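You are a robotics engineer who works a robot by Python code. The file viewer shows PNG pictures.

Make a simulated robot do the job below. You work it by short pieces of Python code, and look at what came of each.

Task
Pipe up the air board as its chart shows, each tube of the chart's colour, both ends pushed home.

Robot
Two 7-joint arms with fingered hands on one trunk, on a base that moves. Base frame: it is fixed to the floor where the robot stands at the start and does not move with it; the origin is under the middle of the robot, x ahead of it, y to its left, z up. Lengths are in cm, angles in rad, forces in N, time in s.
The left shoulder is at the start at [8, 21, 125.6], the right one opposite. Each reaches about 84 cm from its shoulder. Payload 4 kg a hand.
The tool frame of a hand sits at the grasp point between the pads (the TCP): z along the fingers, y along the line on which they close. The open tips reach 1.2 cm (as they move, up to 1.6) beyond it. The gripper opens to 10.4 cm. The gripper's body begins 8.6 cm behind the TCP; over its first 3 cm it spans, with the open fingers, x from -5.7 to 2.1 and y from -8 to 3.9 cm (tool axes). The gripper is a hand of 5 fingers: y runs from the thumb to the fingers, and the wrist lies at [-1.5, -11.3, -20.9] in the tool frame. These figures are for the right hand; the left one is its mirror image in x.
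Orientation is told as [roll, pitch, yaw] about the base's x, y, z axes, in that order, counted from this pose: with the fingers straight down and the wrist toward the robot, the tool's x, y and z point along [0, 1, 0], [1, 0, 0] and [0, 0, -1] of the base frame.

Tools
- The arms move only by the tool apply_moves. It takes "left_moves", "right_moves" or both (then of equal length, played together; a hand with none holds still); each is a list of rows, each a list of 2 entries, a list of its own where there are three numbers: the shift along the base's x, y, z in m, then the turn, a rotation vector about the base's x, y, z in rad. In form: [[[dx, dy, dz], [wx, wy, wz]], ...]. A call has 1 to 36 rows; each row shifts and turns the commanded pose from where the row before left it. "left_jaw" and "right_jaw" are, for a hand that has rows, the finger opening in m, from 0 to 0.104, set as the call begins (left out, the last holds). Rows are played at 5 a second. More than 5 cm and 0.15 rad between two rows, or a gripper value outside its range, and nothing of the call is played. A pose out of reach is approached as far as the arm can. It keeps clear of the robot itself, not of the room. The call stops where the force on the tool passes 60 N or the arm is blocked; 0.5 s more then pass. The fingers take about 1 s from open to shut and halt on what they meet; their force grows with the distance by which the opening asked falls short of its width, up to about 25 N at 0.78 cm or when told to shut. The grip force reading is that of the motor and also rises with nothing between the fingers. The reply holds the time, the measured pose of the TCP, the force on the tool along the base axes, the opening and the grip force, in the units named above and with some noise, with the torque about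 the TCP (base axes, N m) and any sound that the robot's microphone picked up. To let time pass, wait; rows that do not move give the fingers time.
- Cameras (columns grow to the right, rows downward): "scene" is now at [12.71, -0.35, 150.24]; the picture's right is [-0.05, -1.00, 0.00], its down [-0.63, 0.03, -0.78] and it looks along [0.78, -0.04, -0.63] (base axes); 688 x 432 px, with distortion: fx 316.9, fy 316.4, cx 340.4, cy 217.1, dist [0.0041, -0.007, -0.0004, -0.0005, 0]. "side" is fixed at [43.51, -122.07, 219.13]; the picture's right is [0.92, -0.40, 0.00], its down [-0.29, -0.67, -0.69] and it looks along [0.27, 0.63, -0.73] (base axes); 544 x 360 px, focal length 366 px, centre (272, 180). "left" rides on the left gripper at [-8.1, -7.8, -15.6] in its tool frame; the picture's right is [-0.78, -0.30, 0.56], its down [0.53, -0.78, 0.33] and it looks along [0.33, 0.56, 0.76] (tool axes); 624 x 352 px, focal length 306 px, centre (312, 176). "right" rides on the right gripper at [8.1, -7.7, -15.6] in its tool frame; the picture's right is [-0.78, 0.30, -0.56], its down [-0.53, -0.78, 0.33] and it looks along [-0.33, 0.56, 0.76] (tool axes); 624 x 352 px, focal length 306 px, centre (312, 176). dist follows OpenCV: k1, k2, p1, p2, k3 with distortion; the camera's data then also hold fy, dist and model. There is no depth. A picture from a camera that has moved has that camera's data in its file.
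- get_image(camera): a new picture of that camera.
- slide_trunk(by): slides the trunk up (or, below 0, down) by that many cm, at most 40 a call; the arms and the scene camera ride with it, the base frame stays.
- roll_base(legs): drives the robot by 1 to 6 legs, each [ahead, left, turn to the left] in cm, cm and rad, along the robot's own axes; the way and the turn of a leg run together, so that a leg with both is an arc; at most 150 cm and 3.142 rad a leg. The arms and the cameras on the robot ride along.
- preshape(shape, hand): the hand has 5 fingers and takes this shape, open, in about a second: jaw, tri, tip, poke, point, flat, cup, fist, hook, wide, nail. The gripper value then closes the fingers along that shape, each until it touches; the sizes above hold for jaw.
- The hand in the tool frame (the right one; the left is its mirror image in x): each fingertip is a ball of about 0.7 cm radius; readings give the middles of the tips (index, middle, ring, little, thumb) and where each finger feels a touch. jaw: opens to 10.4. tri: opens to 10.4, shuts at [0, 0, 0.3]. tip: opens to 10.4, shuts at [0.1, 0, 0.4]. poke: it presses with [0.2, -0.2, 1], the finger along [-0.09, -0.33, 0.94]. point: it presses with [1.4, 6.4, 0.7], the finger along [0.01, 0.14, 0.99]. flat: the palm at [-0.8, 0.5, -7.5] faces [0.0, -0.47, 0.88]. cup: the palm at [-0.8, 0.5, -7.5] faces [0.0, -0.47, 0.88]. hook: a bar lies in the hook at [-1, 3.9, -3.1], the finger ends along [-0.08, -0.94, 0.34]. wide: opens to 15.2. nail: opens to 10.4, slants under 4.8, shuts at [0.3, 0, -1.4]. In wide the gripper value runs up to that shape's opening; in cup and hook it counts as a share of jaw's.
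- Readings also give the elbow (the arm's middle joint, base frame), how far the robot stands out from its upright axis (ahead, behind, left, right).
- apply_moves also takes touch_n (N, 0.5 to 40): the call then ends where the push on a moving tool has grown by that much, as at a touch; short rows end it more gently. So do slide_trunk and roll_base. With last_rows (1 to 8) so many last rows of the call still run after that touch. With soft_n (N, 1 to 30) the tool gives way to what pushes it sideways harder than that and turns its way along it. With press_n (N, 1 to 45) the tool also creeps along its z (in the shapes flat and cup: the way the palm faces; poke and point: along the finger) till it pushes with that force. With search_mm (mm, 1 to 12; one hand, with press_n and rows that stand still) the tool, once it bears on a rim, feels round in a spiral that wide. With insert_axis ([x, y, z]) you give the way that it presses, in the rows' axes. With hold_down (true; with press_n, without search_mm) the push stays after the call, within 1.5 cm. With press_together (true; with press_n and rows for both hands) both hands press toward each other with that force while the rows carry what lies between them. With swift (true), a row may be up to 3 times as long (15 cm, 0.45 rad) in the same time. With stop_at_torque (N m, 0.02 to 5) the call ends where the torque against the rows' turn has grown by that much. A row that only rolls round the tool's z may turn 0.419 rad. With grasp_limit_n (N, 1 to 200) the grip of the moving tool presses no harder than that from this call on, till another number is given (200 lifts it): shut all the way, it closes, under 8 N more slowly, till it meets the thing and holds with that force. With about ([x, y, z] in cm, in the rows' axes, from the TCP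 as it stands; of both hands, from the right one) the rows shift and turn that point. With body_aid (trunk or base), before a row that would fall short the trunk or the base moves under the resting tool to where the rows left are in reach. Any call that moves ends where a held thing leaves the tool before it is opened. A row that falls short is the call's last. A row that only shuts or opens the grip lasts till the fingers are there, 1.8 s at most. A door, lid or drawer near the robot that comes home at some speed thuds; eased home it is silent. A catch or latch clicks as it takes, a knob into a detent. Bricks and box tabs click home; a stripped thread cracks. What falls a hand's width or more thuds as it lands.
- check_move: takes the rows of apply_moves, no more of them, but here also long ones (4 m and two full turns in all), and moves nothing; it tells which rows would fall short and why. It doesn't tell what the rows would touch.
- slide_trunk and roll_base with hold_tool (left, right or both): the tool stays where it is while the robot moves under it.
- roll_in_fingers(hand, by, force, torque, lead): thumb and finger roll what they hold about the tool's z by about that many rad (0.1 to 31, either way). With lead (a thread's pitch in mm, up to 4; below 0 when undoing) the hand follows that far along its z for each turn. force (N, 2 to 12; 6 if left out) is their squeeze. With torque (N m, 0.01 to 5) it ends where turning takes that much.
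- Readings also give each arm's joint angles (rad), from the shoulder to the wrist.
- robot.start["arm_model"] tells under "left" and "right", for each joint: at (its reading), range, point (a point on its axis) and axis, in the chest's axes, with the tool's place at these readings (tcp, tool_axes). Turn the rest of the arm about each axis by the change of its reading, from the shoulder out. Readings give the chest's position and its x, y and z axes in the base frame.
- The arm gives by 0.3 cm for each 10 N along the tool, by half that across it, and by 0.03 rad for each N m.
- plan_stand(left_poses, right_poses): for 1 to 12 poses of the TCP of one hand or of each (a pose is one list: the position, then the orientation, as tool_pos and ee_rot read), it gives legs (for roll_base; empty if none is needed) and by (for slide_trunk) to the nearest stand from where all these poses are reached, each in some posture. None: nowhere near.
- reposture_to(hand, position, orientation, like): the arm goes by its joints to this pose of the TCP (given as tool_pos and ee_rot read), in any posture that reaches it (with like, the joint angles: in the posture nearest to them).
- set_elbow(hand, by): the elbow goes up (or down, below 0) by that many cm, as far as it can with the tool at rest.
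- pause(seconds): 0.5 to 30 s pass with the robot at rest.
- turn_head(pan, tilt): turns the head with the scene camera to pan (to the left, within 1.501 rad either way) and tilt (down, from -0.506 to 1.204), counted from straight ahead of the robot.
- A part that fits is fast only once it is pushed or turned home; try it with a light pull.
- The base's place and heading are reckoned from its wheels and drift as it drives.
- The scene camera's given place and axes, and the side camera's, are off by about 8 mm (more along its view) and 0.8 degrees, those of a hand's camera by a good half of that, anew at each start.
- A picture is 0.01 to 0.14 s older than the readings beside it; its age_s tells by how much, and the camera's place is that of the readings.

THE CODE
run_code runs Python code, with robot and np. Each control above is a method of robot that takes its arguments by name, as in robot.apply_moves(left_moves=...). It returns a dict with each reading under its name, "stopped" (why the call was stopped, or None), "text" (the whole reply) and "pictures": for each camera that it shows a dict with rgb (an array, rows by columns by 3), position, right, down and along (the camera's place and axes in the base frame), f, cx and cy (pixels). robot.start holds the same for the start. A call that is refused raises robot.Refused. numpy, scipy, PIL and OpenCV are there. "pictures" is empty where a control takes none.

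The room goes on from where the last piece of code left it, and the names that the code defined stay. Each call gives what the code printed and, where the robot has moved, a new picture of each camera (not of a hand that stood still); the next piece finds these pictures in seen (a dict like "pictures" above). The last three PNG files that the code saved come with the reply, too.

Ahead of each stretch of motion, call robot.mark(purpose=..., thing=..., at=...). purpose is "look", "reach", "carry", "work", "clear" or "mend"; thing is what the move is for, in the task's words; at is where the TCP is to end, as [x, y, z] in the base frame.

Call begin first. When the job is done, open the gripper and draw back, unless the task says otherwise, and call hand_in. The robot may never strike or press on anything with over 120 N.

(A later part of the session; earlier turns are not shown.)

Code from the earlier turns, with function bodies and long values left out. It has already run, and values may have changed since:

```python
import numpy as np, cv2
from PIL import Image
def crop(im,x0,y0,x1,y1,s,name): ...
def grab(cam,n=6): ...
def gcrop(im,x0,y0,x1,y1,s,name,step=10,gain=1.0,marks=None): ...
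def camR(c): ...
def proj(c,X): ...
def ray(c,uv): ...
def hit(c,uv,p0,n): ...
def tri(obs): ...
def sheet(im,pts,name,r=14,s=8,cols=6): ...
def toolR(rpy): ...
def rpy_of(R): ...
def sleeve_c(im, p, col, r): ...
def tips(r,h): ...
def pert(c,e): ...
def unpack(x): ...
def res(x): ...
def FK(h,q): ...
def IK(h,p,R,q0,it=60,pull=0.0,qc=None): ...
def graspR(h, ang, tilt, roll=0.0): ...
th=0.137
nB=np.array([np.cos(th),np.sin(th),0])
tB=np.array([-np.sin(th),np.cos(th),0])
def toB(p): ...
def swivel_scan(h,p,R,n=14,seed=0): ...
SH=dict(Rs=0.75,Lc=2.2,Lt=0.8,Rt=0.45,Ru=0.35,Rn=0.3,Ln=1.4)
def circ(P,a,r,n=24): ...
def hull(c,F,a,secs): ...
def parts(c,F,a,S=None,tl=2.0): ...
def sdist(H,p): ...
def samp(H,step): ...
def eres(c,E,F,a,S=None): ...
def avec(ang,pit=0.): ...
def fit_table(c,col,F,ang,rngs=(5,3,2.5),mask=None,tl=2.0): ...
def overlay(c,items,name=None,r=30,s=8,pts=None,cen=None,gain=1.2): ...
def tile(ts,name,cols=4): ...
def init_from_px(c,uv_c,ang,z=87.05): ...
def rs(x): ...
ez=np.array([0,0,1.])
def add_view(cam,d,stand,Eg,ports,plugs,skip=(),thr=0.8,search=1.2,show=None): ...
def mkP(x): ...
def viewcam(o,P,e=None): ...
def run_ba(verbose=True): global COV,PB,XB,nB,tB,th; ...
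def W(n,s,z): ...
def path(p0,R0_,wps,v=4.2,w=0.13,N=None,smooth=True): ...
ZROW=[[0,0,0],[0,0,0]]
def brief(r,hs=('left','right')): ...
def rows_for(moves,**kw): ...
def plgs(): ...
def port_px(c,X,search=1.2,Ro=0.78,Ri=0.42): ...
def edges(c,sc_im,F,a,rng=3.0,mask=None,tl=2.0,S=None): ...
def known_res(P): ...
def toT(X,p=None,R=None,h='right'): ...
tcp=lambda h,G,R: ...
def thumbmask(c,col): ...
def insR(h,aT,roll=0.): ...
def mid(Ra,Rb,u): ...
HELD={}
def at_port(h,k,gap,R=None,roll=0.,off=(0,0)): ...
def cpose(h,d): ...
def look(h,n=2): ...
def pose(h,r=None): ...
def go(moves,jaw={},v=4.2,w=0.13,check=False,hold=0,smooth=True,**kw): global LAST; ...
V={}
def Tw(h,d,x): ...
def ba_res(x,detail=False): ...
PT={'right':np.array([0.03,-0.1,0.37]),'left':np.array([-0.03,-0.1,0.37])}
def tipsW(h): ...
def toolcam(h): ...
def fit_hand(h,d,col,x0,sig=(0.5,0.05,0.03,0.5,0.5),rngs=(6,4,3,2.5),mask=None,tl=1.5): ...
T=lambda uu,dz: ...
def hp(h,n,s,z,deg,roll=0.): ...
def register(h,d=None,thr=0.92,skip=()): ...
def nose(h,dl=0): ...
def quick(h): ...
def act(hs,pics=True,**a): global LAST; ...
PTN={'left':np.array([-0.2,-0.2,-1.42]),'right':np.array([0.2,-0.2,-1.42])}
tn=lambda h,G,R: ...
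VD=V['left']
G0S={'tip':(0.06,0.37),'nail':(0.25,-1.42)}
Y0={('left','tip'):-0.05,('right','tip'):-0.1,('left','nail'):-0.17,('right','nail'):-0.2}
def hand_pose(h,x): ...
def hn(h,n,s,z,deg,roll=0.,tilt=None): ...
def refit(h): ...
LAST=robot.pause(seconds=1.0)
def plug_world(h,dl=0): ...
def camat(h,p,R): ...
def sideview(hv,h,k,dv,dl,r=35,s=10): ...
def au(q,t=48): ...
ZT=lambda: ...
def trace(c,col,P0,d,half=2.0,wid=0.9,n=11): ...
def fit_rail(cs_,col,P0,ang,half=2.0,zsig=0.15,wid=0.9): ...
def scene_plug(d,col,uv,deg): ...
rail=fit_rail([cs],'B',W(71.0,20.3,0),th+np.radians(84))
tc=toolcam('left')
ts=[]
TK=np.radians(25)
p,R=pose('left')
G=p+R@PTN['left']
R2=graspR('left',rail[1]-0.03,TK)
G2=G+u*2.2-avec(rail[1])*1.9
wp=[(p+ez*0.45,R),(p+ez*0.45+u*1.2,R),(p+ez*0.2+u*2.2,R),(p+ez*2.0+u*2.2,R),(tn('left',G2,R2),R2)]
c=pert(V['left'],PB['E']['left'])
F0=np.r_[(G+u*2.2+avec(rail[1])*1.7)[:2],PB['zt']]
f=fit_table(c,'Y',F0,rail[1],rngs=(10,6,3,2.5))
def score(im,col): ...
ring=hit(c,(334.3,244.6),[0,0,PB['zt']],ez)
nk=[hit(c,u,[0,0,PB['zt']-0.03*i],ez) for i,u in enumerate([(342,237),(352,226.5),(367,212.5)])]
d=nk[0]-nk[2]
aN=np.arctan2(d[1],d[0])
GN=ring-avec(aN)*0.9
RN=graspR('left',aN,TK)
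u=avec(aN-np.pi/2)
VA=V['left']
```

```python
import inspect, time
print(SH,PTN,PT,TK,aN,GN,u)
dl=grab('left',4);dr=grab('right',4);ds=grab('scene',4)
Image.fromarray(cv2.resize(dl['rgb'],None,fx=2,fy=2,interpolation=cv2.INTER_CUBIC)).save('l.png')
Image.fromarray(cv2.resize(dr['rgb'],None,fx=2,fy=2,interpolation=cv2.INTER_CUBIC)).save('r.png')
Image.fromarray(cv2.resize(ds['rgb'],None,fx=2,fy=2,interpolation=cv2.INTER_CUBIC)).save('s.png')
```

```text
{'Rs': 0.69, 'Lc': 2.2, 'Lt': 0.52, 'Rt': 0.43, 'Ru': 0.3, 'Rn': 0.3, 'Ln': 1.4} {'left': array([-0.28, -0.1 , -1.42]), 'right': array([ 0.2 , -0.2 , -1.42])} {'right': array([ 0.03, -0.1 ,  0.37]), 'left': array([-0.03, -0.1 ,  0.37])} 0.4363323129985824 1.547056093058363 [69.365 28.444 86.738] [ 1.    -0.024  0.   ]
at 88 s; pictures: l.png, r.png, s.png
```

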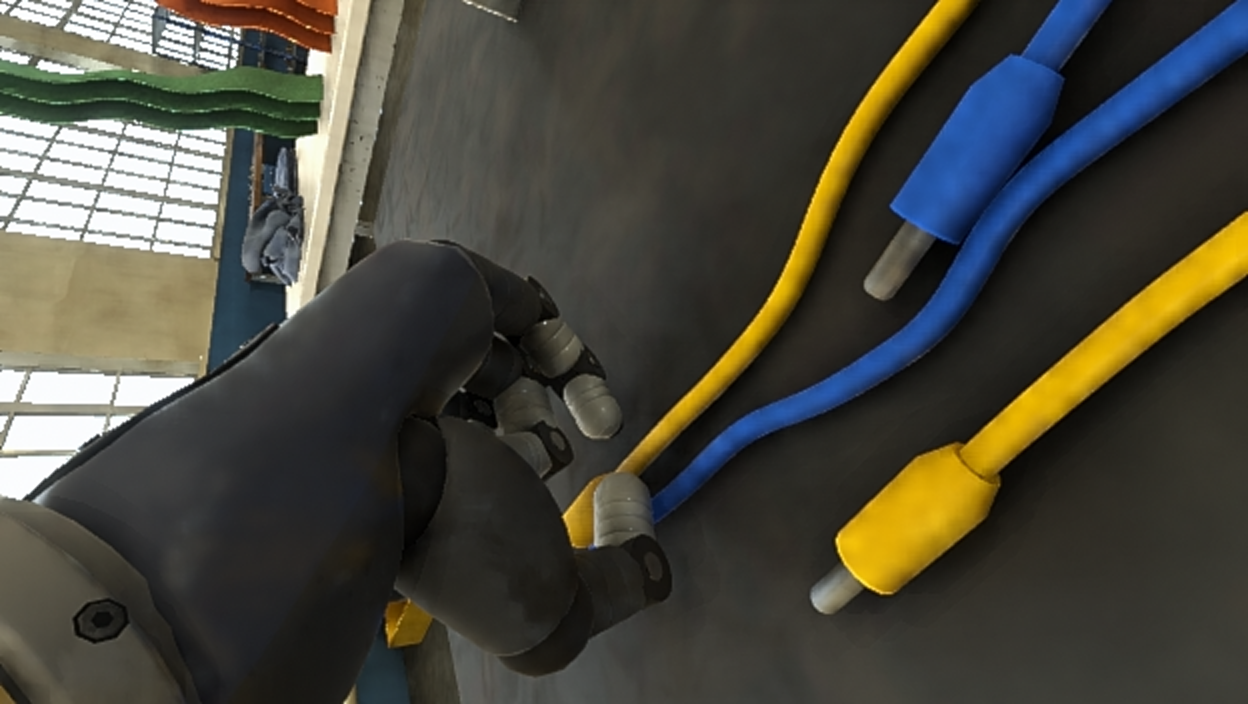

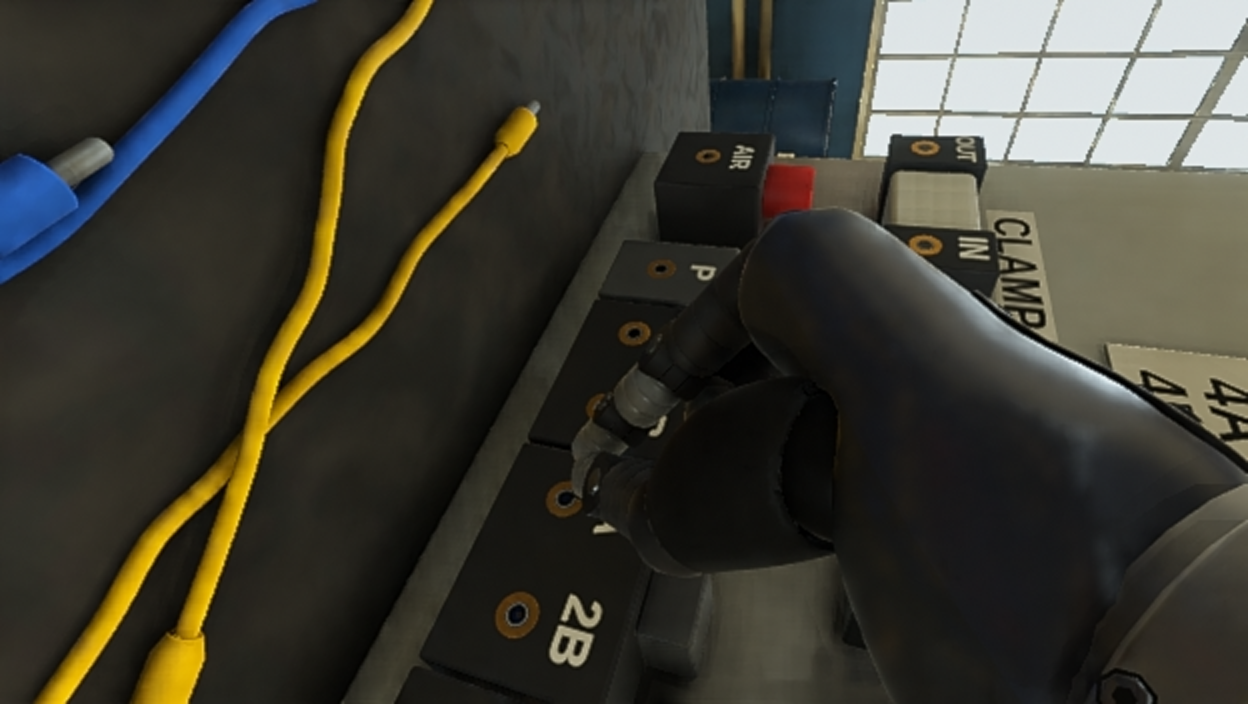

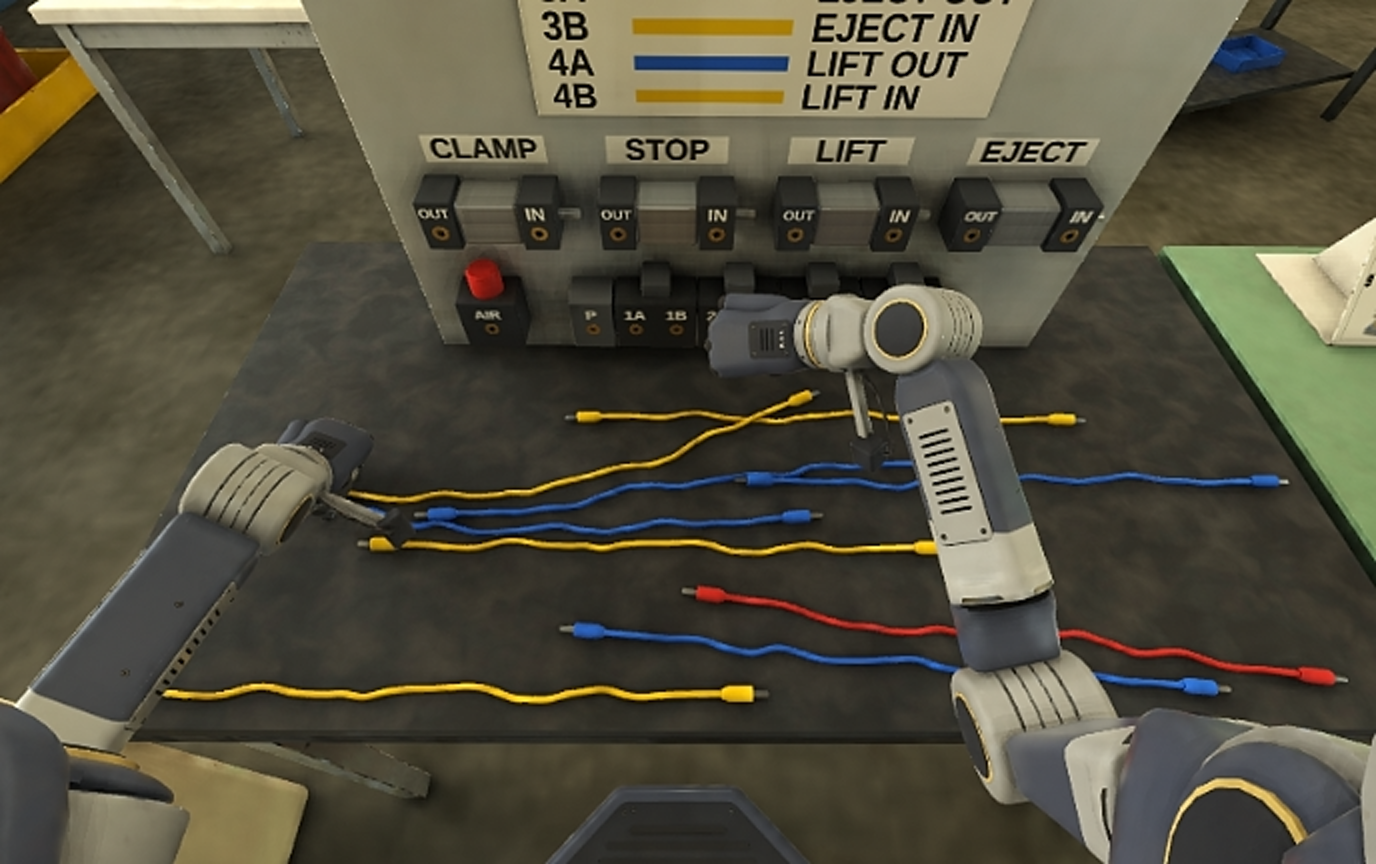

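```python
quick('left');print(tipsW('left'));print(LAST['left_fingertips'],LAST['left_opening'])
p,R=pose('left');print(toB(p),toB(GN))
for t_ in LAST['left_fingertips']: print(toB(p+R@np.array(t_)))
print(LAST['text'])
gcrop(dl['rgb'],250,170,370,300,8,'l.png',gain=1.5)
```

```text
[[74.366 18.272 87.168]
 [71.461 18.533 87.346]]
[[-0.2, 1.36, -1.25], [0.81, -0.44, -4.77], [2.5, -0.65, -5.57], [3.58, -0.82, -6.18], [-0.32, -1.55, -1.49]] 1.27
[73.134 19.188 86.122] [72.643 18.535 86.738]
[74.366 18.272 87.168]
[72.512 18.007 90.794]
[72.502 19.223 92.229]
[72.454 19.965 93.237]
[71.461 18.533 87.346]
clock: 88.2
left_tool_pos: [69.92, 29.22, 86.14]
left_ee_rot: [0.432, 0.001, -0.024]
left_force: [0.5, 0.9, 0.9]
left_wrist_torque: [-0.04, 0.03, -0.02]
left_opening: 1.27
left_gripper_force: 0.1
left_shape: nail
left_fingertips: [[-0.2, 1.36, -1.25], [0.81, -0.44, -4.77], [2.5, -0.65, -5.57], [3.58, -0.82, -6.18], [-0.32, -1.55, -1.49]]
left_joint angles: [1.585, 0.773, -1.789, 1.778, 0.237, -0.979, 0.134]
left_elbow: [28.84, 27.65, 104.24]
right_tool_pos: [86.92, -12.9, 97.33]
right_ee_rot: [-0.782, -0.004, 1.793]
right_force: [-0.3, 0.0, 0.0]
right_wrist_torque: [0.0, 0.01, -0.02]
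right_opening: 0.0
right_gripper_force: 15.1
right_shape: tip
right_fingertips: [[0.07, 0.27, 0.4], [-0.89, -0.17, -5.85], [-2.57, -0.44, -6.61], [-3.7, -0.61, -7.11], [-0.13, -0.53, 0.19]]
right_joint angles: [0.309, 0.492, -0.503, 1.604, 0.815, -1.222, -1.635]
right_elbow: [52.16, -38.02, 97.92]
left joints allow a turn about the tool's z of: [3.491, -3.491]
trunk travel left (down, up): [-63.1, 20.9]
robot x, y, heading: [28.92, -15.09, 0.141]
stands out: [59.4, 27.0, 49.6, 31.5]
chest position: [29.11, -14.73, 125.6]
chest axes: [[0.9903, 0.1387, -0.0021], [-0.1387, 0.9903, -0.0007], [0.002, 0.001, 1.0]]
head pan, tilt: [0.0, 0.932]
stopped in row 8 (left hand): the force on the tool changed by as much as was asked; the commanded pose now lies on the row's line, as far along as the tool got
at 88 s; pictures: l.png
```

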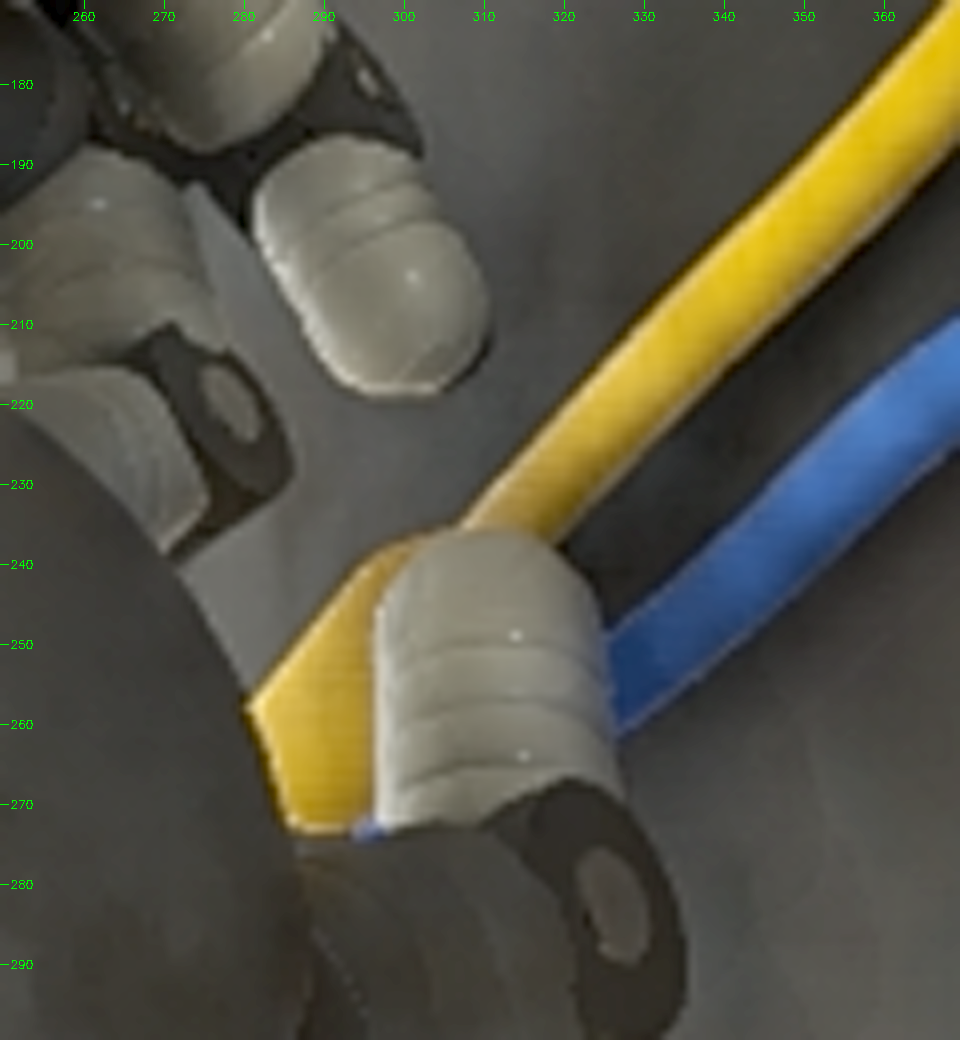

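```python
robot.mark(purpose='reach',thing='yellow tube, left end',at=(p+u*0.6-ez*0.4).round(1).tolist())
r=act(['left'],left_moves=[[(u*0.004).tolist(),[0,0,0]],[(u*0.002-ez*0.002).tolist(),[0,0,0]],ZROW,ZROW,ZROW],press_n=3,insert_axis=[0,0,-1])
print(tipsW('left'))
gcrop(V['left']['rgb'],250,170,370,300,6,'l.png',gain=1.5)
```

```text
t=89.8 stopped=None
 left B[73.828 19.102 86.14 ] rpy[0.432, 0.0, -0.024] F_B[-1.9  0.2  4.3] tq[-0.04, 0.09, 0.0] open 1.28 grip 0.0 tips [[-0.2, 1.36, -1.25], [-0.14, -1.4, -1.56]] q[1.552, 0.771, -1.766, 1.756, 0.241, -0.979, 0.136] elbB[ 33.  23. 104.]
  left_mean force: [-1.59, -0.23, 3.9]
  right_mean force: [0.16, -0.11, 0.16]
  left joints allow a turn about the tool's z of: [3.491, -3.491]
[[75.159 18.227 87.1  ]
 [72.424 18.599 87.411]]
at 90 s; pictures: scene, left, side, l.png
```

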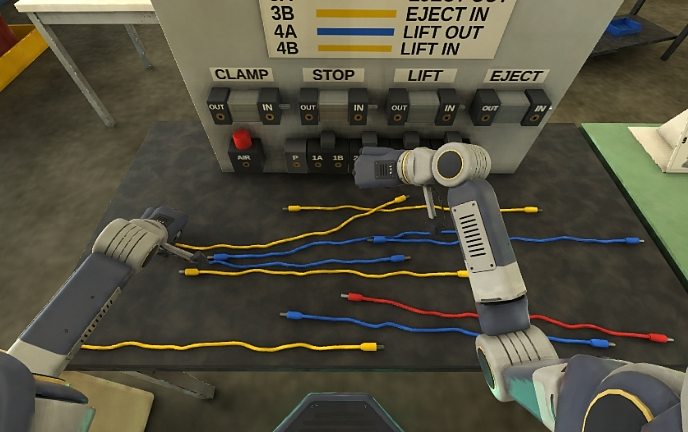

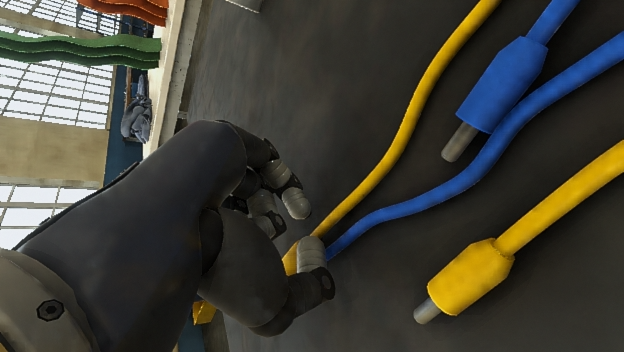

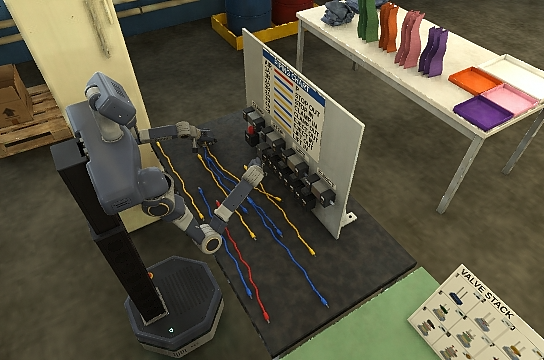

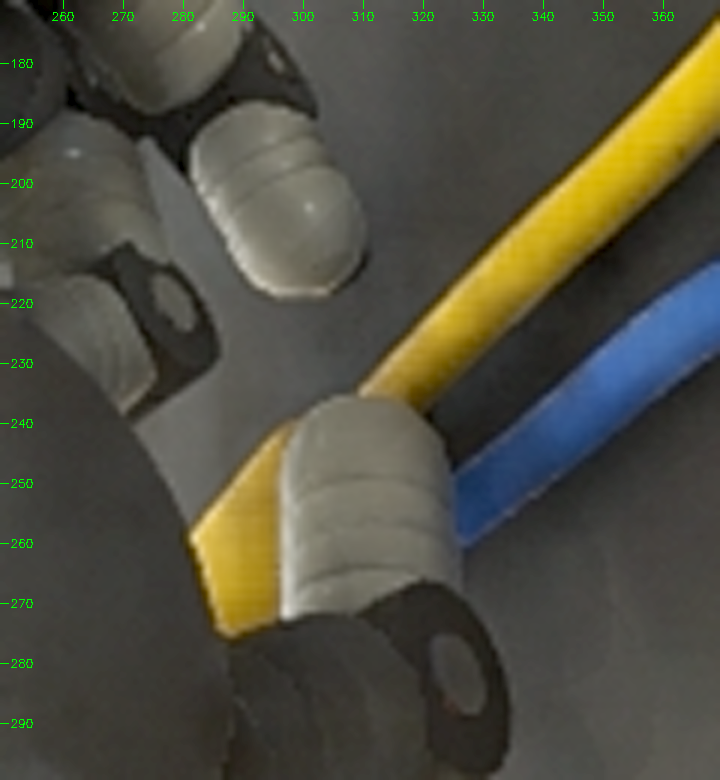

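```python
d=look('left',3);c=pert(d,PB['E']['left'])
for uv in [(370,218),(350,235),(340,243),(328,253)]: print('blue',toB(hit(c,uv,[0,0,86.35],[0,0,1])))
for uv in [(360,185),(345,203),(330,219),(316,235)]: print('yel',toB(hit(c,uv,[0,0,86.5],[0,0,1])))
p,R=pose('left')
T=[p+R@np.array(LAST['left_fingertips'][i]) for i in(0,4)]
mk=[proj(c,t)[0] for t in T]+[proj(c,np.r_[t[:2],86.35])[0] for t in T]
print(mk,[toB(t) for t in T])
gcrop(d['rgb'],250,170,390,300,7,'l.png',gain=1.5,marks=mk)
ds=grab('scene',4);gcrop(ds['rgb'],120,200,240,290,8,'s.png',gain=1.3)
```

```text
blue [71.097 14.588 86.35 ]
blue [71.436 16.267 86.35 ]
blue [71.644 17.187 86.35 ]
blue [71.901 18.405 86.35 ]
yel [72.636 13.869 86.5  ]
yel [72.789 15.308 86.5  ]
yel [73.042 16.843 86.5  ]
yel [73.261 18.493 86.5  ]
[array([298.135, 208.134]), array([307.406, 248.506]), array([308.358, 208.38 ]), array([322.86, 247.55])] [array([75.159, 18.227, 87.1  ]), array([72.424, 18.599, 87.411])]
at 90 s; pictures: l.png, s.png
```

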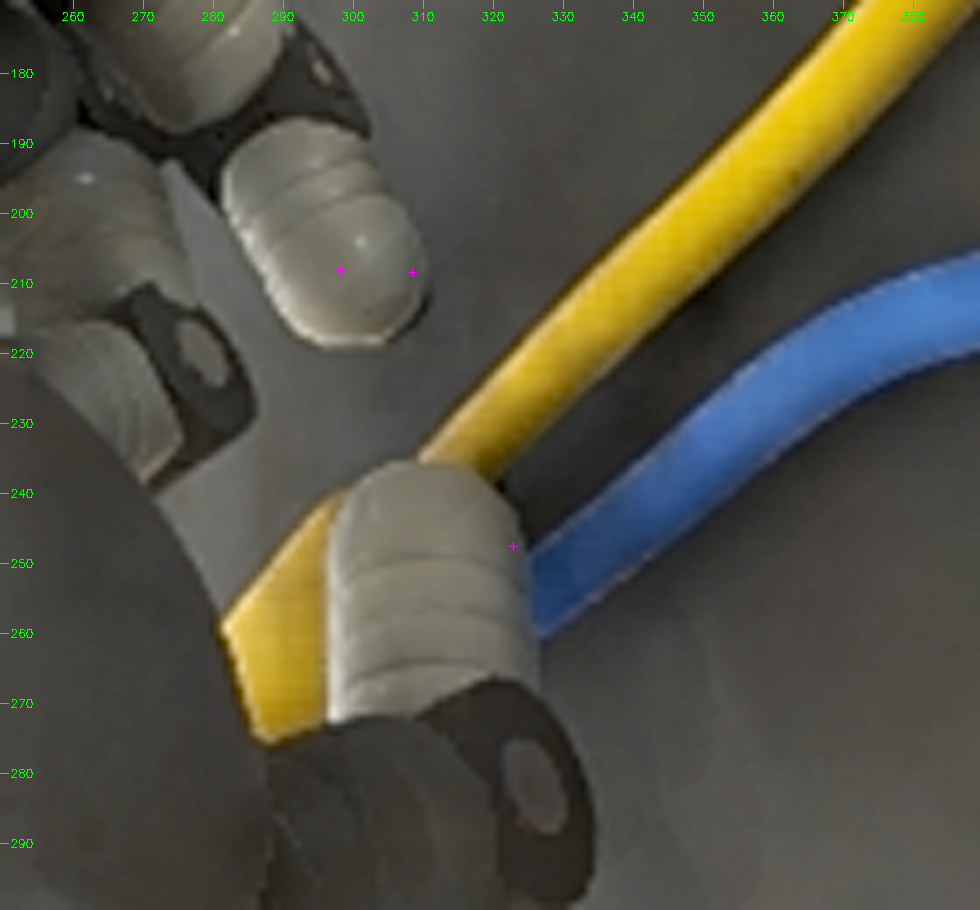

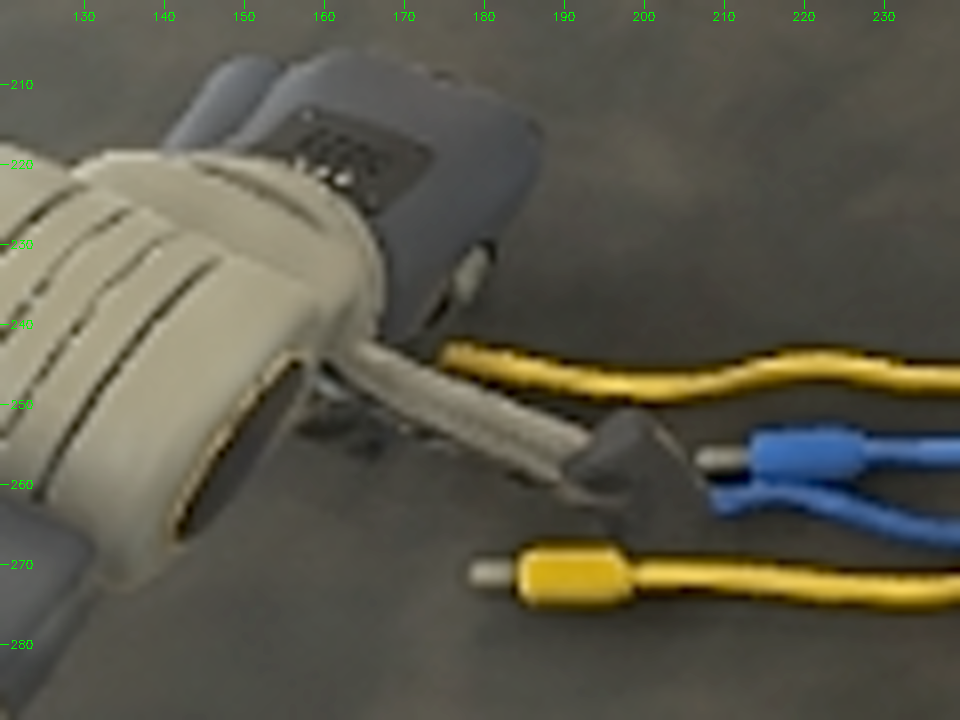

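```python
def rB(dn,ds_,dz,w=(0,0,0)): return [((nB*dn+tB*ds_+ez*dz)/100).tolist(),[float(x) for x in w]]
robot.mark(purpose='mend',thing='yellow tube, left end',at=(p+nB*2.2-ez*0.3).round(1).tolist())
r=act(['left'],left_moves=[rB(-0.1,0.3,0.32),rB(-0.05,1.1,0),rB(1.0,0,0),rB(1.2,0,-0.3),rB(0.7,-0.6,-0.05),rB(-0.4,-0.8,-0.05),ZROW])
print(tipsW('left'))
c=pert(V['left'],PB['E']['left'])
gcrop(V['left']['rgb'],250,170,390,300,7,'l.png',gain=1.5)
```

```text
t=91.4 stopped=None
 left B[76.301 19.24  85.83 ] rpy[0.432, 0.0, -0.024] F_B[-0.9  0.3  0.3] tq[-0.01, 0.02, 0.0] open 1.25 grip 0.0 tips [[-0.2, 1.36, -1.25], [-0.34, -1.39, -1.57]] q[1.436, 0.778, -1.686, 1.674, 0.255, -0.974, 0.141] elbB[ 35.  24. 104.]
  left joints allow a turn about the tool's z of: [3.316, -3.316]
[[77.67  18.276 86.999]
 [74.914 18.463 87.229]]
at 91 s; pictures: scene, left, side, l.png
```

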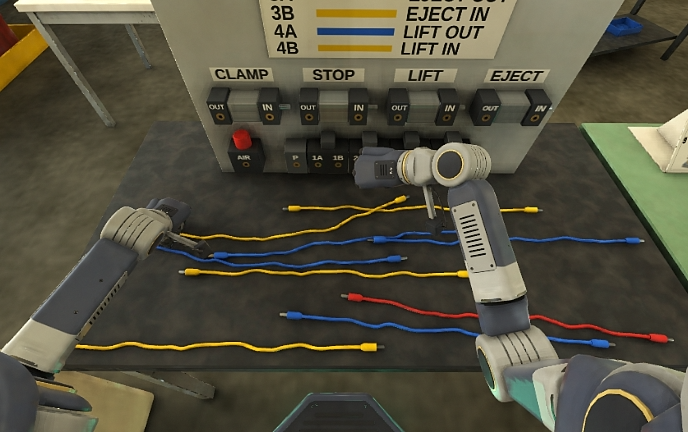

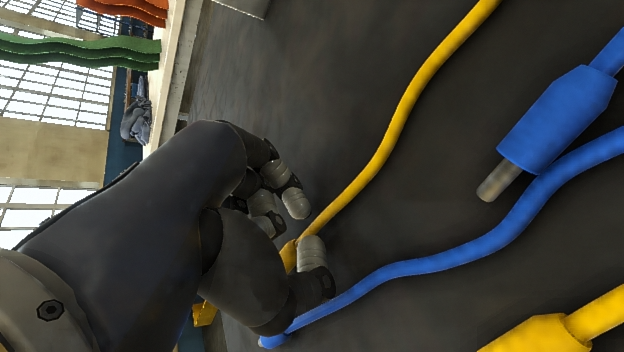

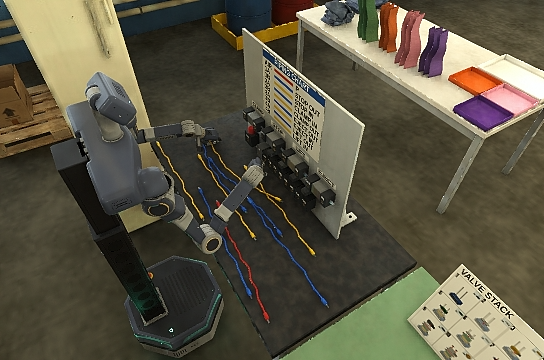

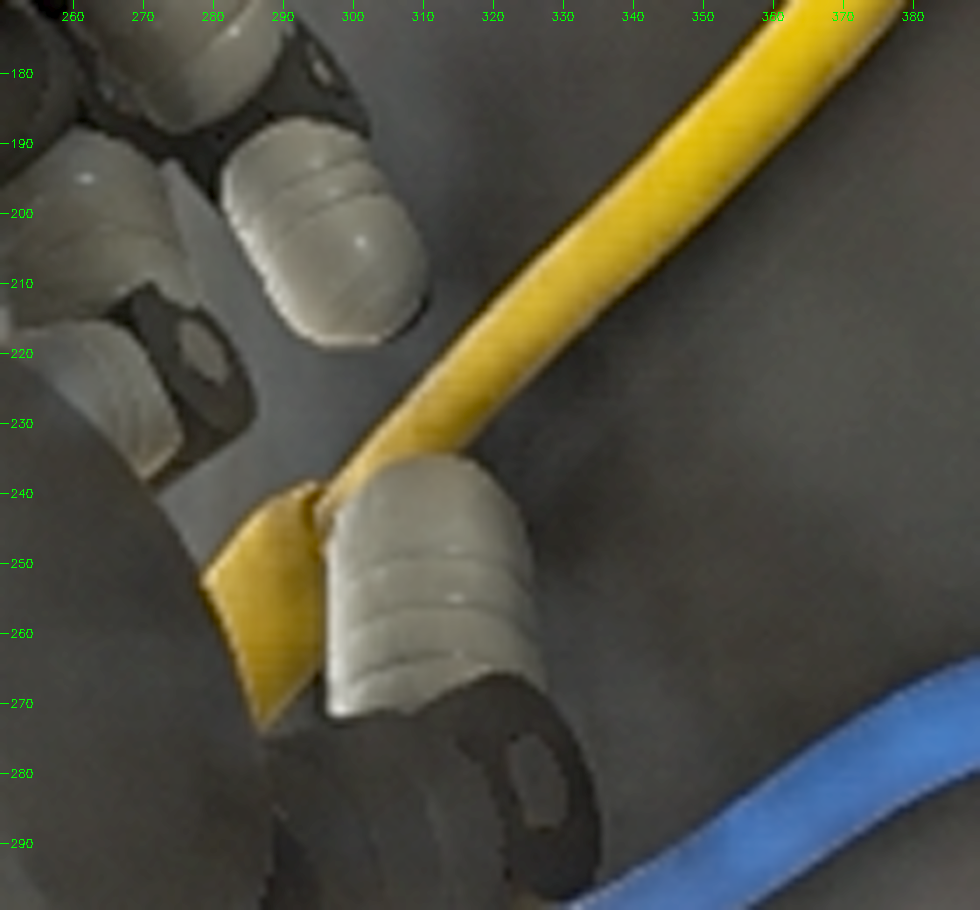

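```python
p,R=pose('left')
robot.mark(purpose='reach',thing='yellow tube, left end',at=(p-ez*0.2).round(1).tolist())
r=act(['left'],left_moves=[rB(0,0,-0.1),ZROW,ZROW],press_n=3,insert_axis=[0,0,-1]);print(tipsW('left'))
a0=gcrop(V['left']['rgb'],250,170,370,290,5,None,gain=1.5)
r=act(['left'],left_moves=[ZROW]*3,left_jaw=0,grasp_limit_n=7,press_n=3,insert_axis=[0,0,-1]);print(tipsW('left'))
a1=gcrop(V['left']['rgb'],250,170,370,290,5,None,gain=1.5)
robot.mark(purpose='carry',thing='yellow tube, left end',at=(p+ez*2.2).round(1).tolist())
r=act(['left'],left_moves=[rB(0,0,0.8)]*3);print(tipsW('left'))
a2=gcrop(V['left']['rgb'],250,170,370,290,5,None,gain=1.5)
tile([a0,a1,a2],'l.png')
```

```text
t=92.5 stopped=None
 left B[76.316 19.198 85.65 ] rpy[0.433, -0.002, -0.023] F_B[-0.3  0.6  3.7] tq[-0.07, -0.01, 0.0] open 1.32 grip 0.1 tips [[-0.26, 1.41, -1.34], [-0.34, -1.39, -1.57]] q[1.438, 0.771, -1.688, 1.667, 0.248, -0.967, 0.143] elbB[ 35.  24. 105.]
  left_mean force: [0.2, 0.87, 2.77]
  left_touch: [[-0.66, 0.87, -0.67], None, None, None, [-0.79, -0.98, -0.84]]
  right_mean force: [0.01, 0.11, 0.21]
  left joints allow a turn about the tool's z of: [3.316, -3.316]
[[77.728 18.192 86.72 ]
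 [74.937 18.472 86.886]]
t=93.6 stopped=None
 left B[76.4   18.934 85.72 ] rpy[0.437, 0.002, -0.026] F_B[ 1.4 -0.5  3.3] tq[-0.03, 0.03, 0.04] open 0.03 grip 5.3 tips [[-0.45, 0.68, -1.3], [-0.27, -1.08, -1.44]] q[1.433, 0.775, -1.686, 1.67, 0.248, -0.974, 0.143] elbB[ 35.  23. 104.]
  left_mean force: [1.13, 0.12, 4.3]
  left_touch: [[-0.68, 0.23, -0.58], None, None, None, None]
  right_mean force: [0.1, -0.16, -0.15]
  left joints allow a turn about the tool's z of: [3.316, -3.316]
[[76.978 17.992 86.739]
 [75.259 18.381 86.946]]
t=94.9 stopped=None
 left B[76.372 19.099 87.87 ] rpy[0.439, 0.007, -0.023] F_B[ 0.4 -0.1  0.3] tq[0.02, -0.01, -0.05] open 0.08 grip 2.6 tips [[-0.45, 0.68, -1.3], [-0.26, -0.97, -1.53]] q[1.424, 0.806, -1.653, 1.721, 0.286, -1.037, 0.131] elbB[ 36.  24. 105.]
  left joints allow a turn about the tool's z of: [3.316, -3.491]
[[76.925 18.046 88.82 ]
 [75.311 18.388 89.119]]
at 95 s; pictures: scene, left, side, l.png
```

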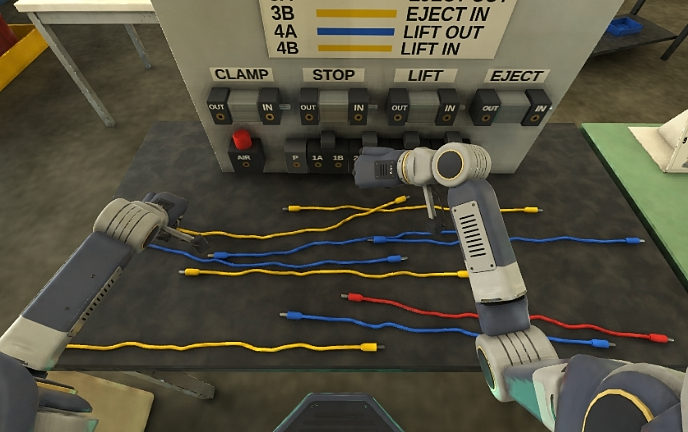

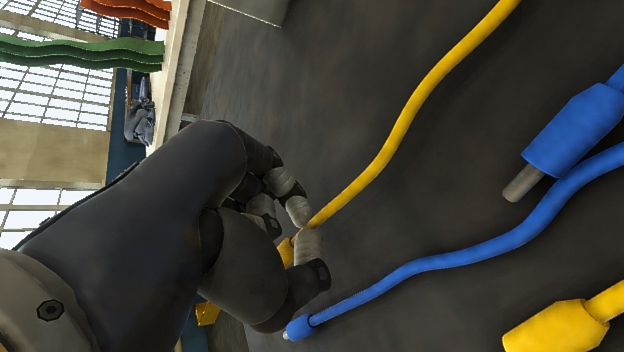

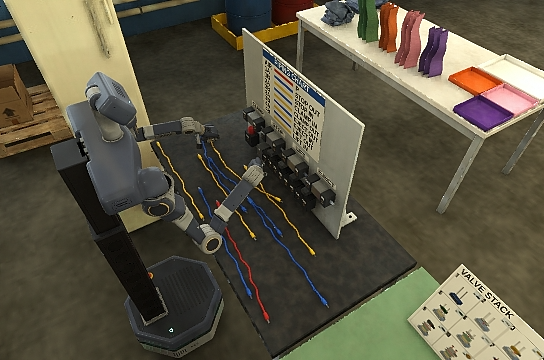

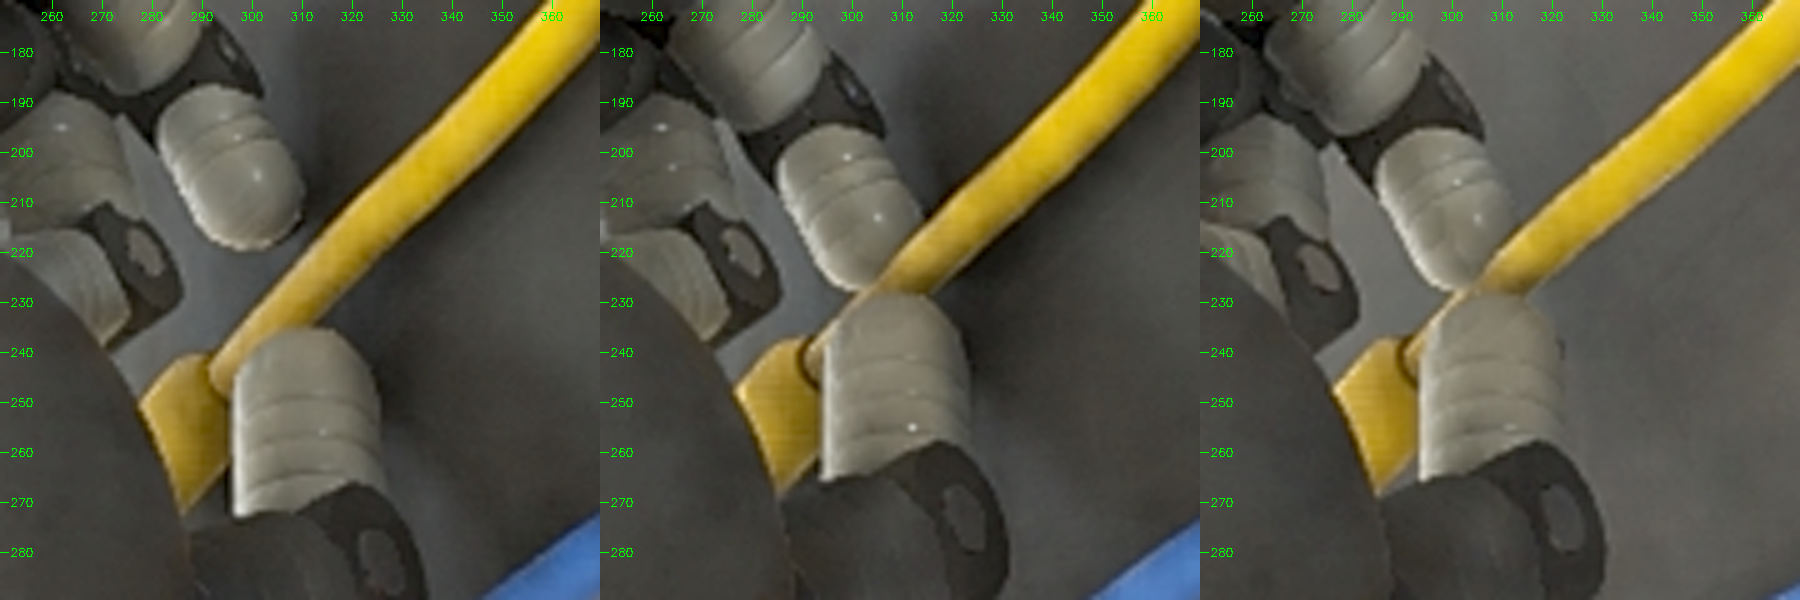

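```python
ims=[gcrop(look('left',2)['rgb'],270,190,350,270,6,None,gain=1.5)]
for i in range(3):
    LAST=robot.pause(seconds=1.5);brief(LAST,['left'])
    ims.append(gcrop(look('left',2)['rgb'],270,190,350,270,6,None,gain=1.5))
tile(ims,'l.png')
```

```text
t=96.4 stopped=None
 left B[76.382 19.098 87.85 ] rpy[0.439, 0.007, -0.023] F_B[-0.1 -0.2  0.7] tq[-0.01, 0.0, 0.02] open 0.02 grip 3.4 tips [[-0.43, 0.64, -1.31], [-0.26, -0.97, -1.53]] q[1.424, 0.805, -1.655, 1.721, 0.286, -1.037, 0.131] elbB[ 36.  24. 105.]
  left_mean force: [0.06, -0.15, -0.37]
  right_mean force: [-0.13, 0.04, 0.06]
t=97.9 stopped=None
 left B[76.382 19.098 87.85 ] rpy[0.439, 0.007, -0.023] F_B[-0.2  0.9 -1.2] tq[0.02, 0.02, 0.01] open 0.02 grip 3.1 tips [[-0.43, 0.64, -1.31], [-0.26, -0.97, -1.53]] q[1.424, 0.805, -1.655, 1.721, 0.286, -1.037, 0.131] elbB[ 36.  24. 105.]
  left_mean force: [-0.07, -0.11, -0.37]
  right_mean force: [-0.14, 0.11, -0.04]
t=99.4 stopped=None
 left B[76.382 19.098 87.85 ] rpy[0.439, 0.007, -0.023] F_B[ 0.3 -0.2 -0.3] tq[-0.04, -0.02, -0.01] open 0.02 grip 3.1 tips [[-0.43, 0.64, -1.31], [-0.26, -0.97, -1.53]] q[1.424, 0.805, -1.655, 1.721, 0.286, -1.037, 0.131] elbB[ 36.  24. 105.]
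  left_mean force: [0.18, 0.14, -0.28]
  right_mean force: [0.17, 0.05, 0.12]
at 99 s; pictures: scene, side, l.png
```

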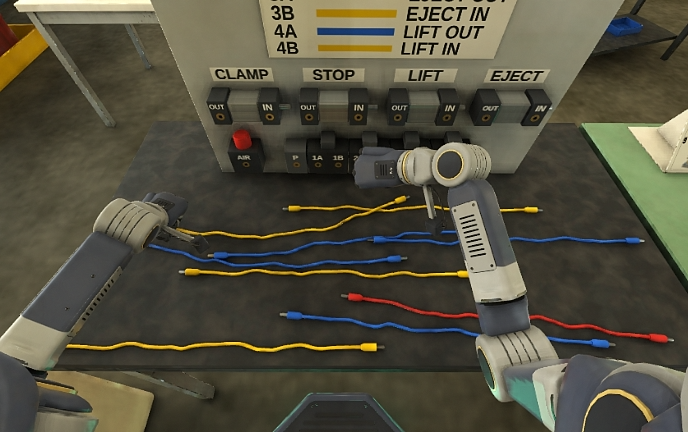

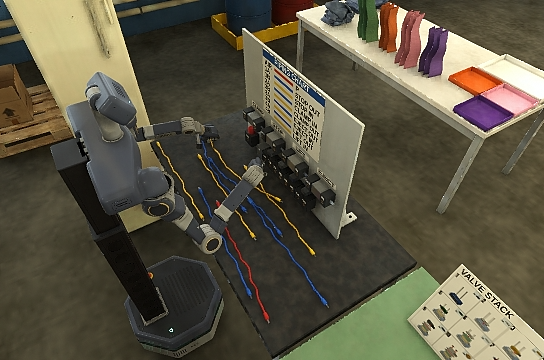

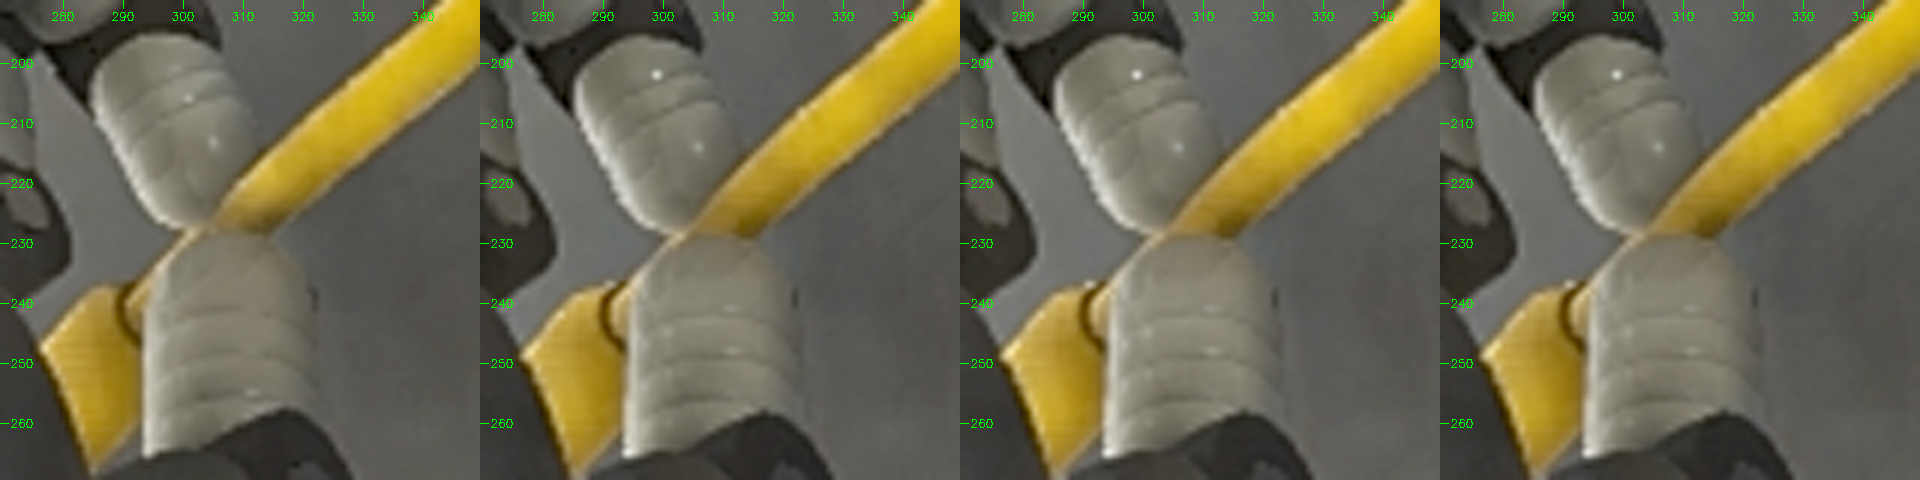

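```python
print(G0S,Y0,HELD)
d=look('left',4);Image.fromarray(cv2.resize(d['rgb'],None,fx=2,fy=2,interpolation=cv2.INTER_CUBIC)).save('l.png')
sd=grab('side',6);gcrop(sd['rgb'],160,105,240,175,10,'s.png')
```

```text
{'tip': (0.06, 0.37), 'nail': (0.25, -1.42)} {('left', 'tip'): -0.05, ('right', 'tip'): -0.1, ('left', 'nail'): -0.17, ('right', 'nail'): -0.2} {}
at 99 s; pictures: l.png, s.png
```

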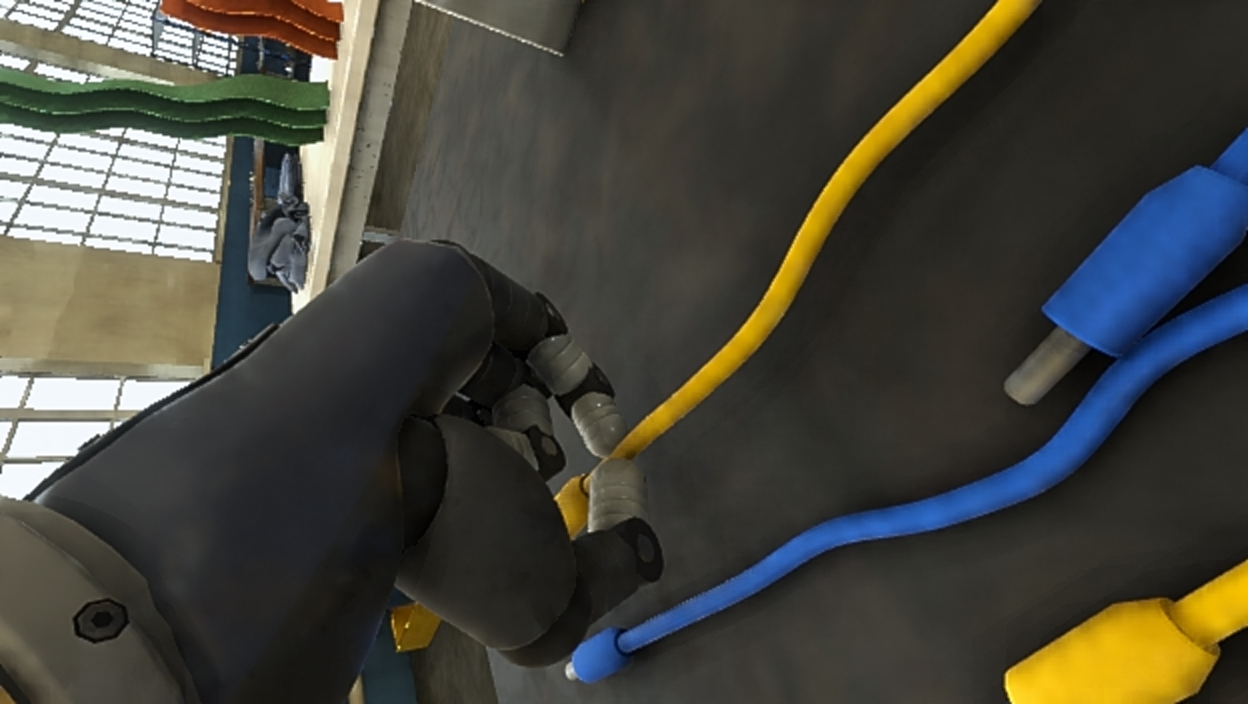

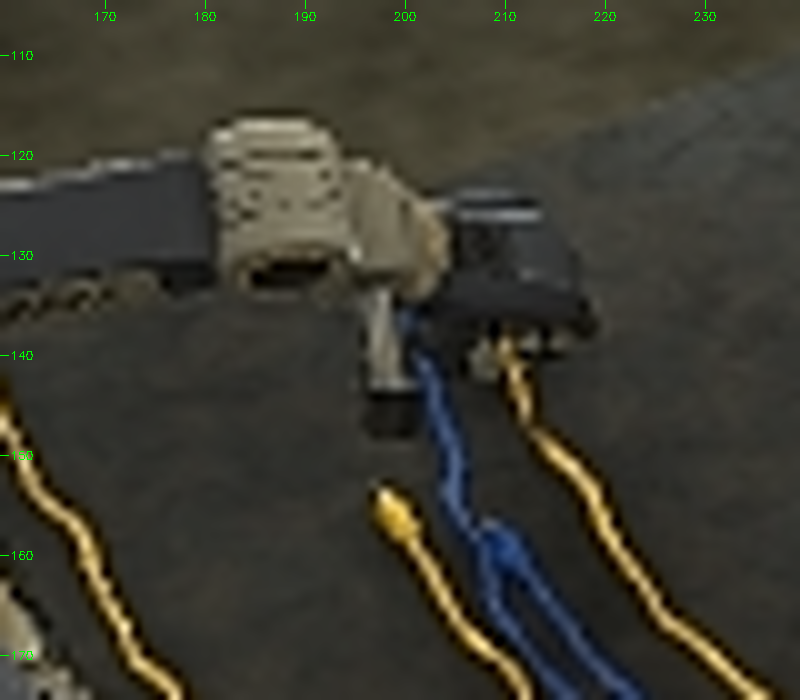

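```python
V['left']=d
def thumbmask(poly):
    m=np.zeros((352,624),np.uint8);cv2.fillPoly(m,[np.array(poly,np.int32)],1);return m>0
c=toolcam('left');c['rgb']=d['rgb']
its=[]
for x in ([np.radians(25),0,-0.17,0.45,3.8],[np.radians(15),0,-0.17,0.45,3.8]):
    its.append(overlay(c,[hand_pose('left',x)],r=35,s=9,gain=1.5,cen=(300,240)))
tile(its,'l.png')
print(list(PB['ports'].keys()))
```

```text
['CLAMP OUT', 'CLAMP IN', 'STOP OUT', 'STOP IN', 'LIFT OUT', 'LIFT IN', 'EJECT OUT', 'EJECT IN', 'AIR', 'P', '1A', '1B', '2A', '2B', '3A', '3B', '4A', '4B']
at 99 s; pictures: l.png
```

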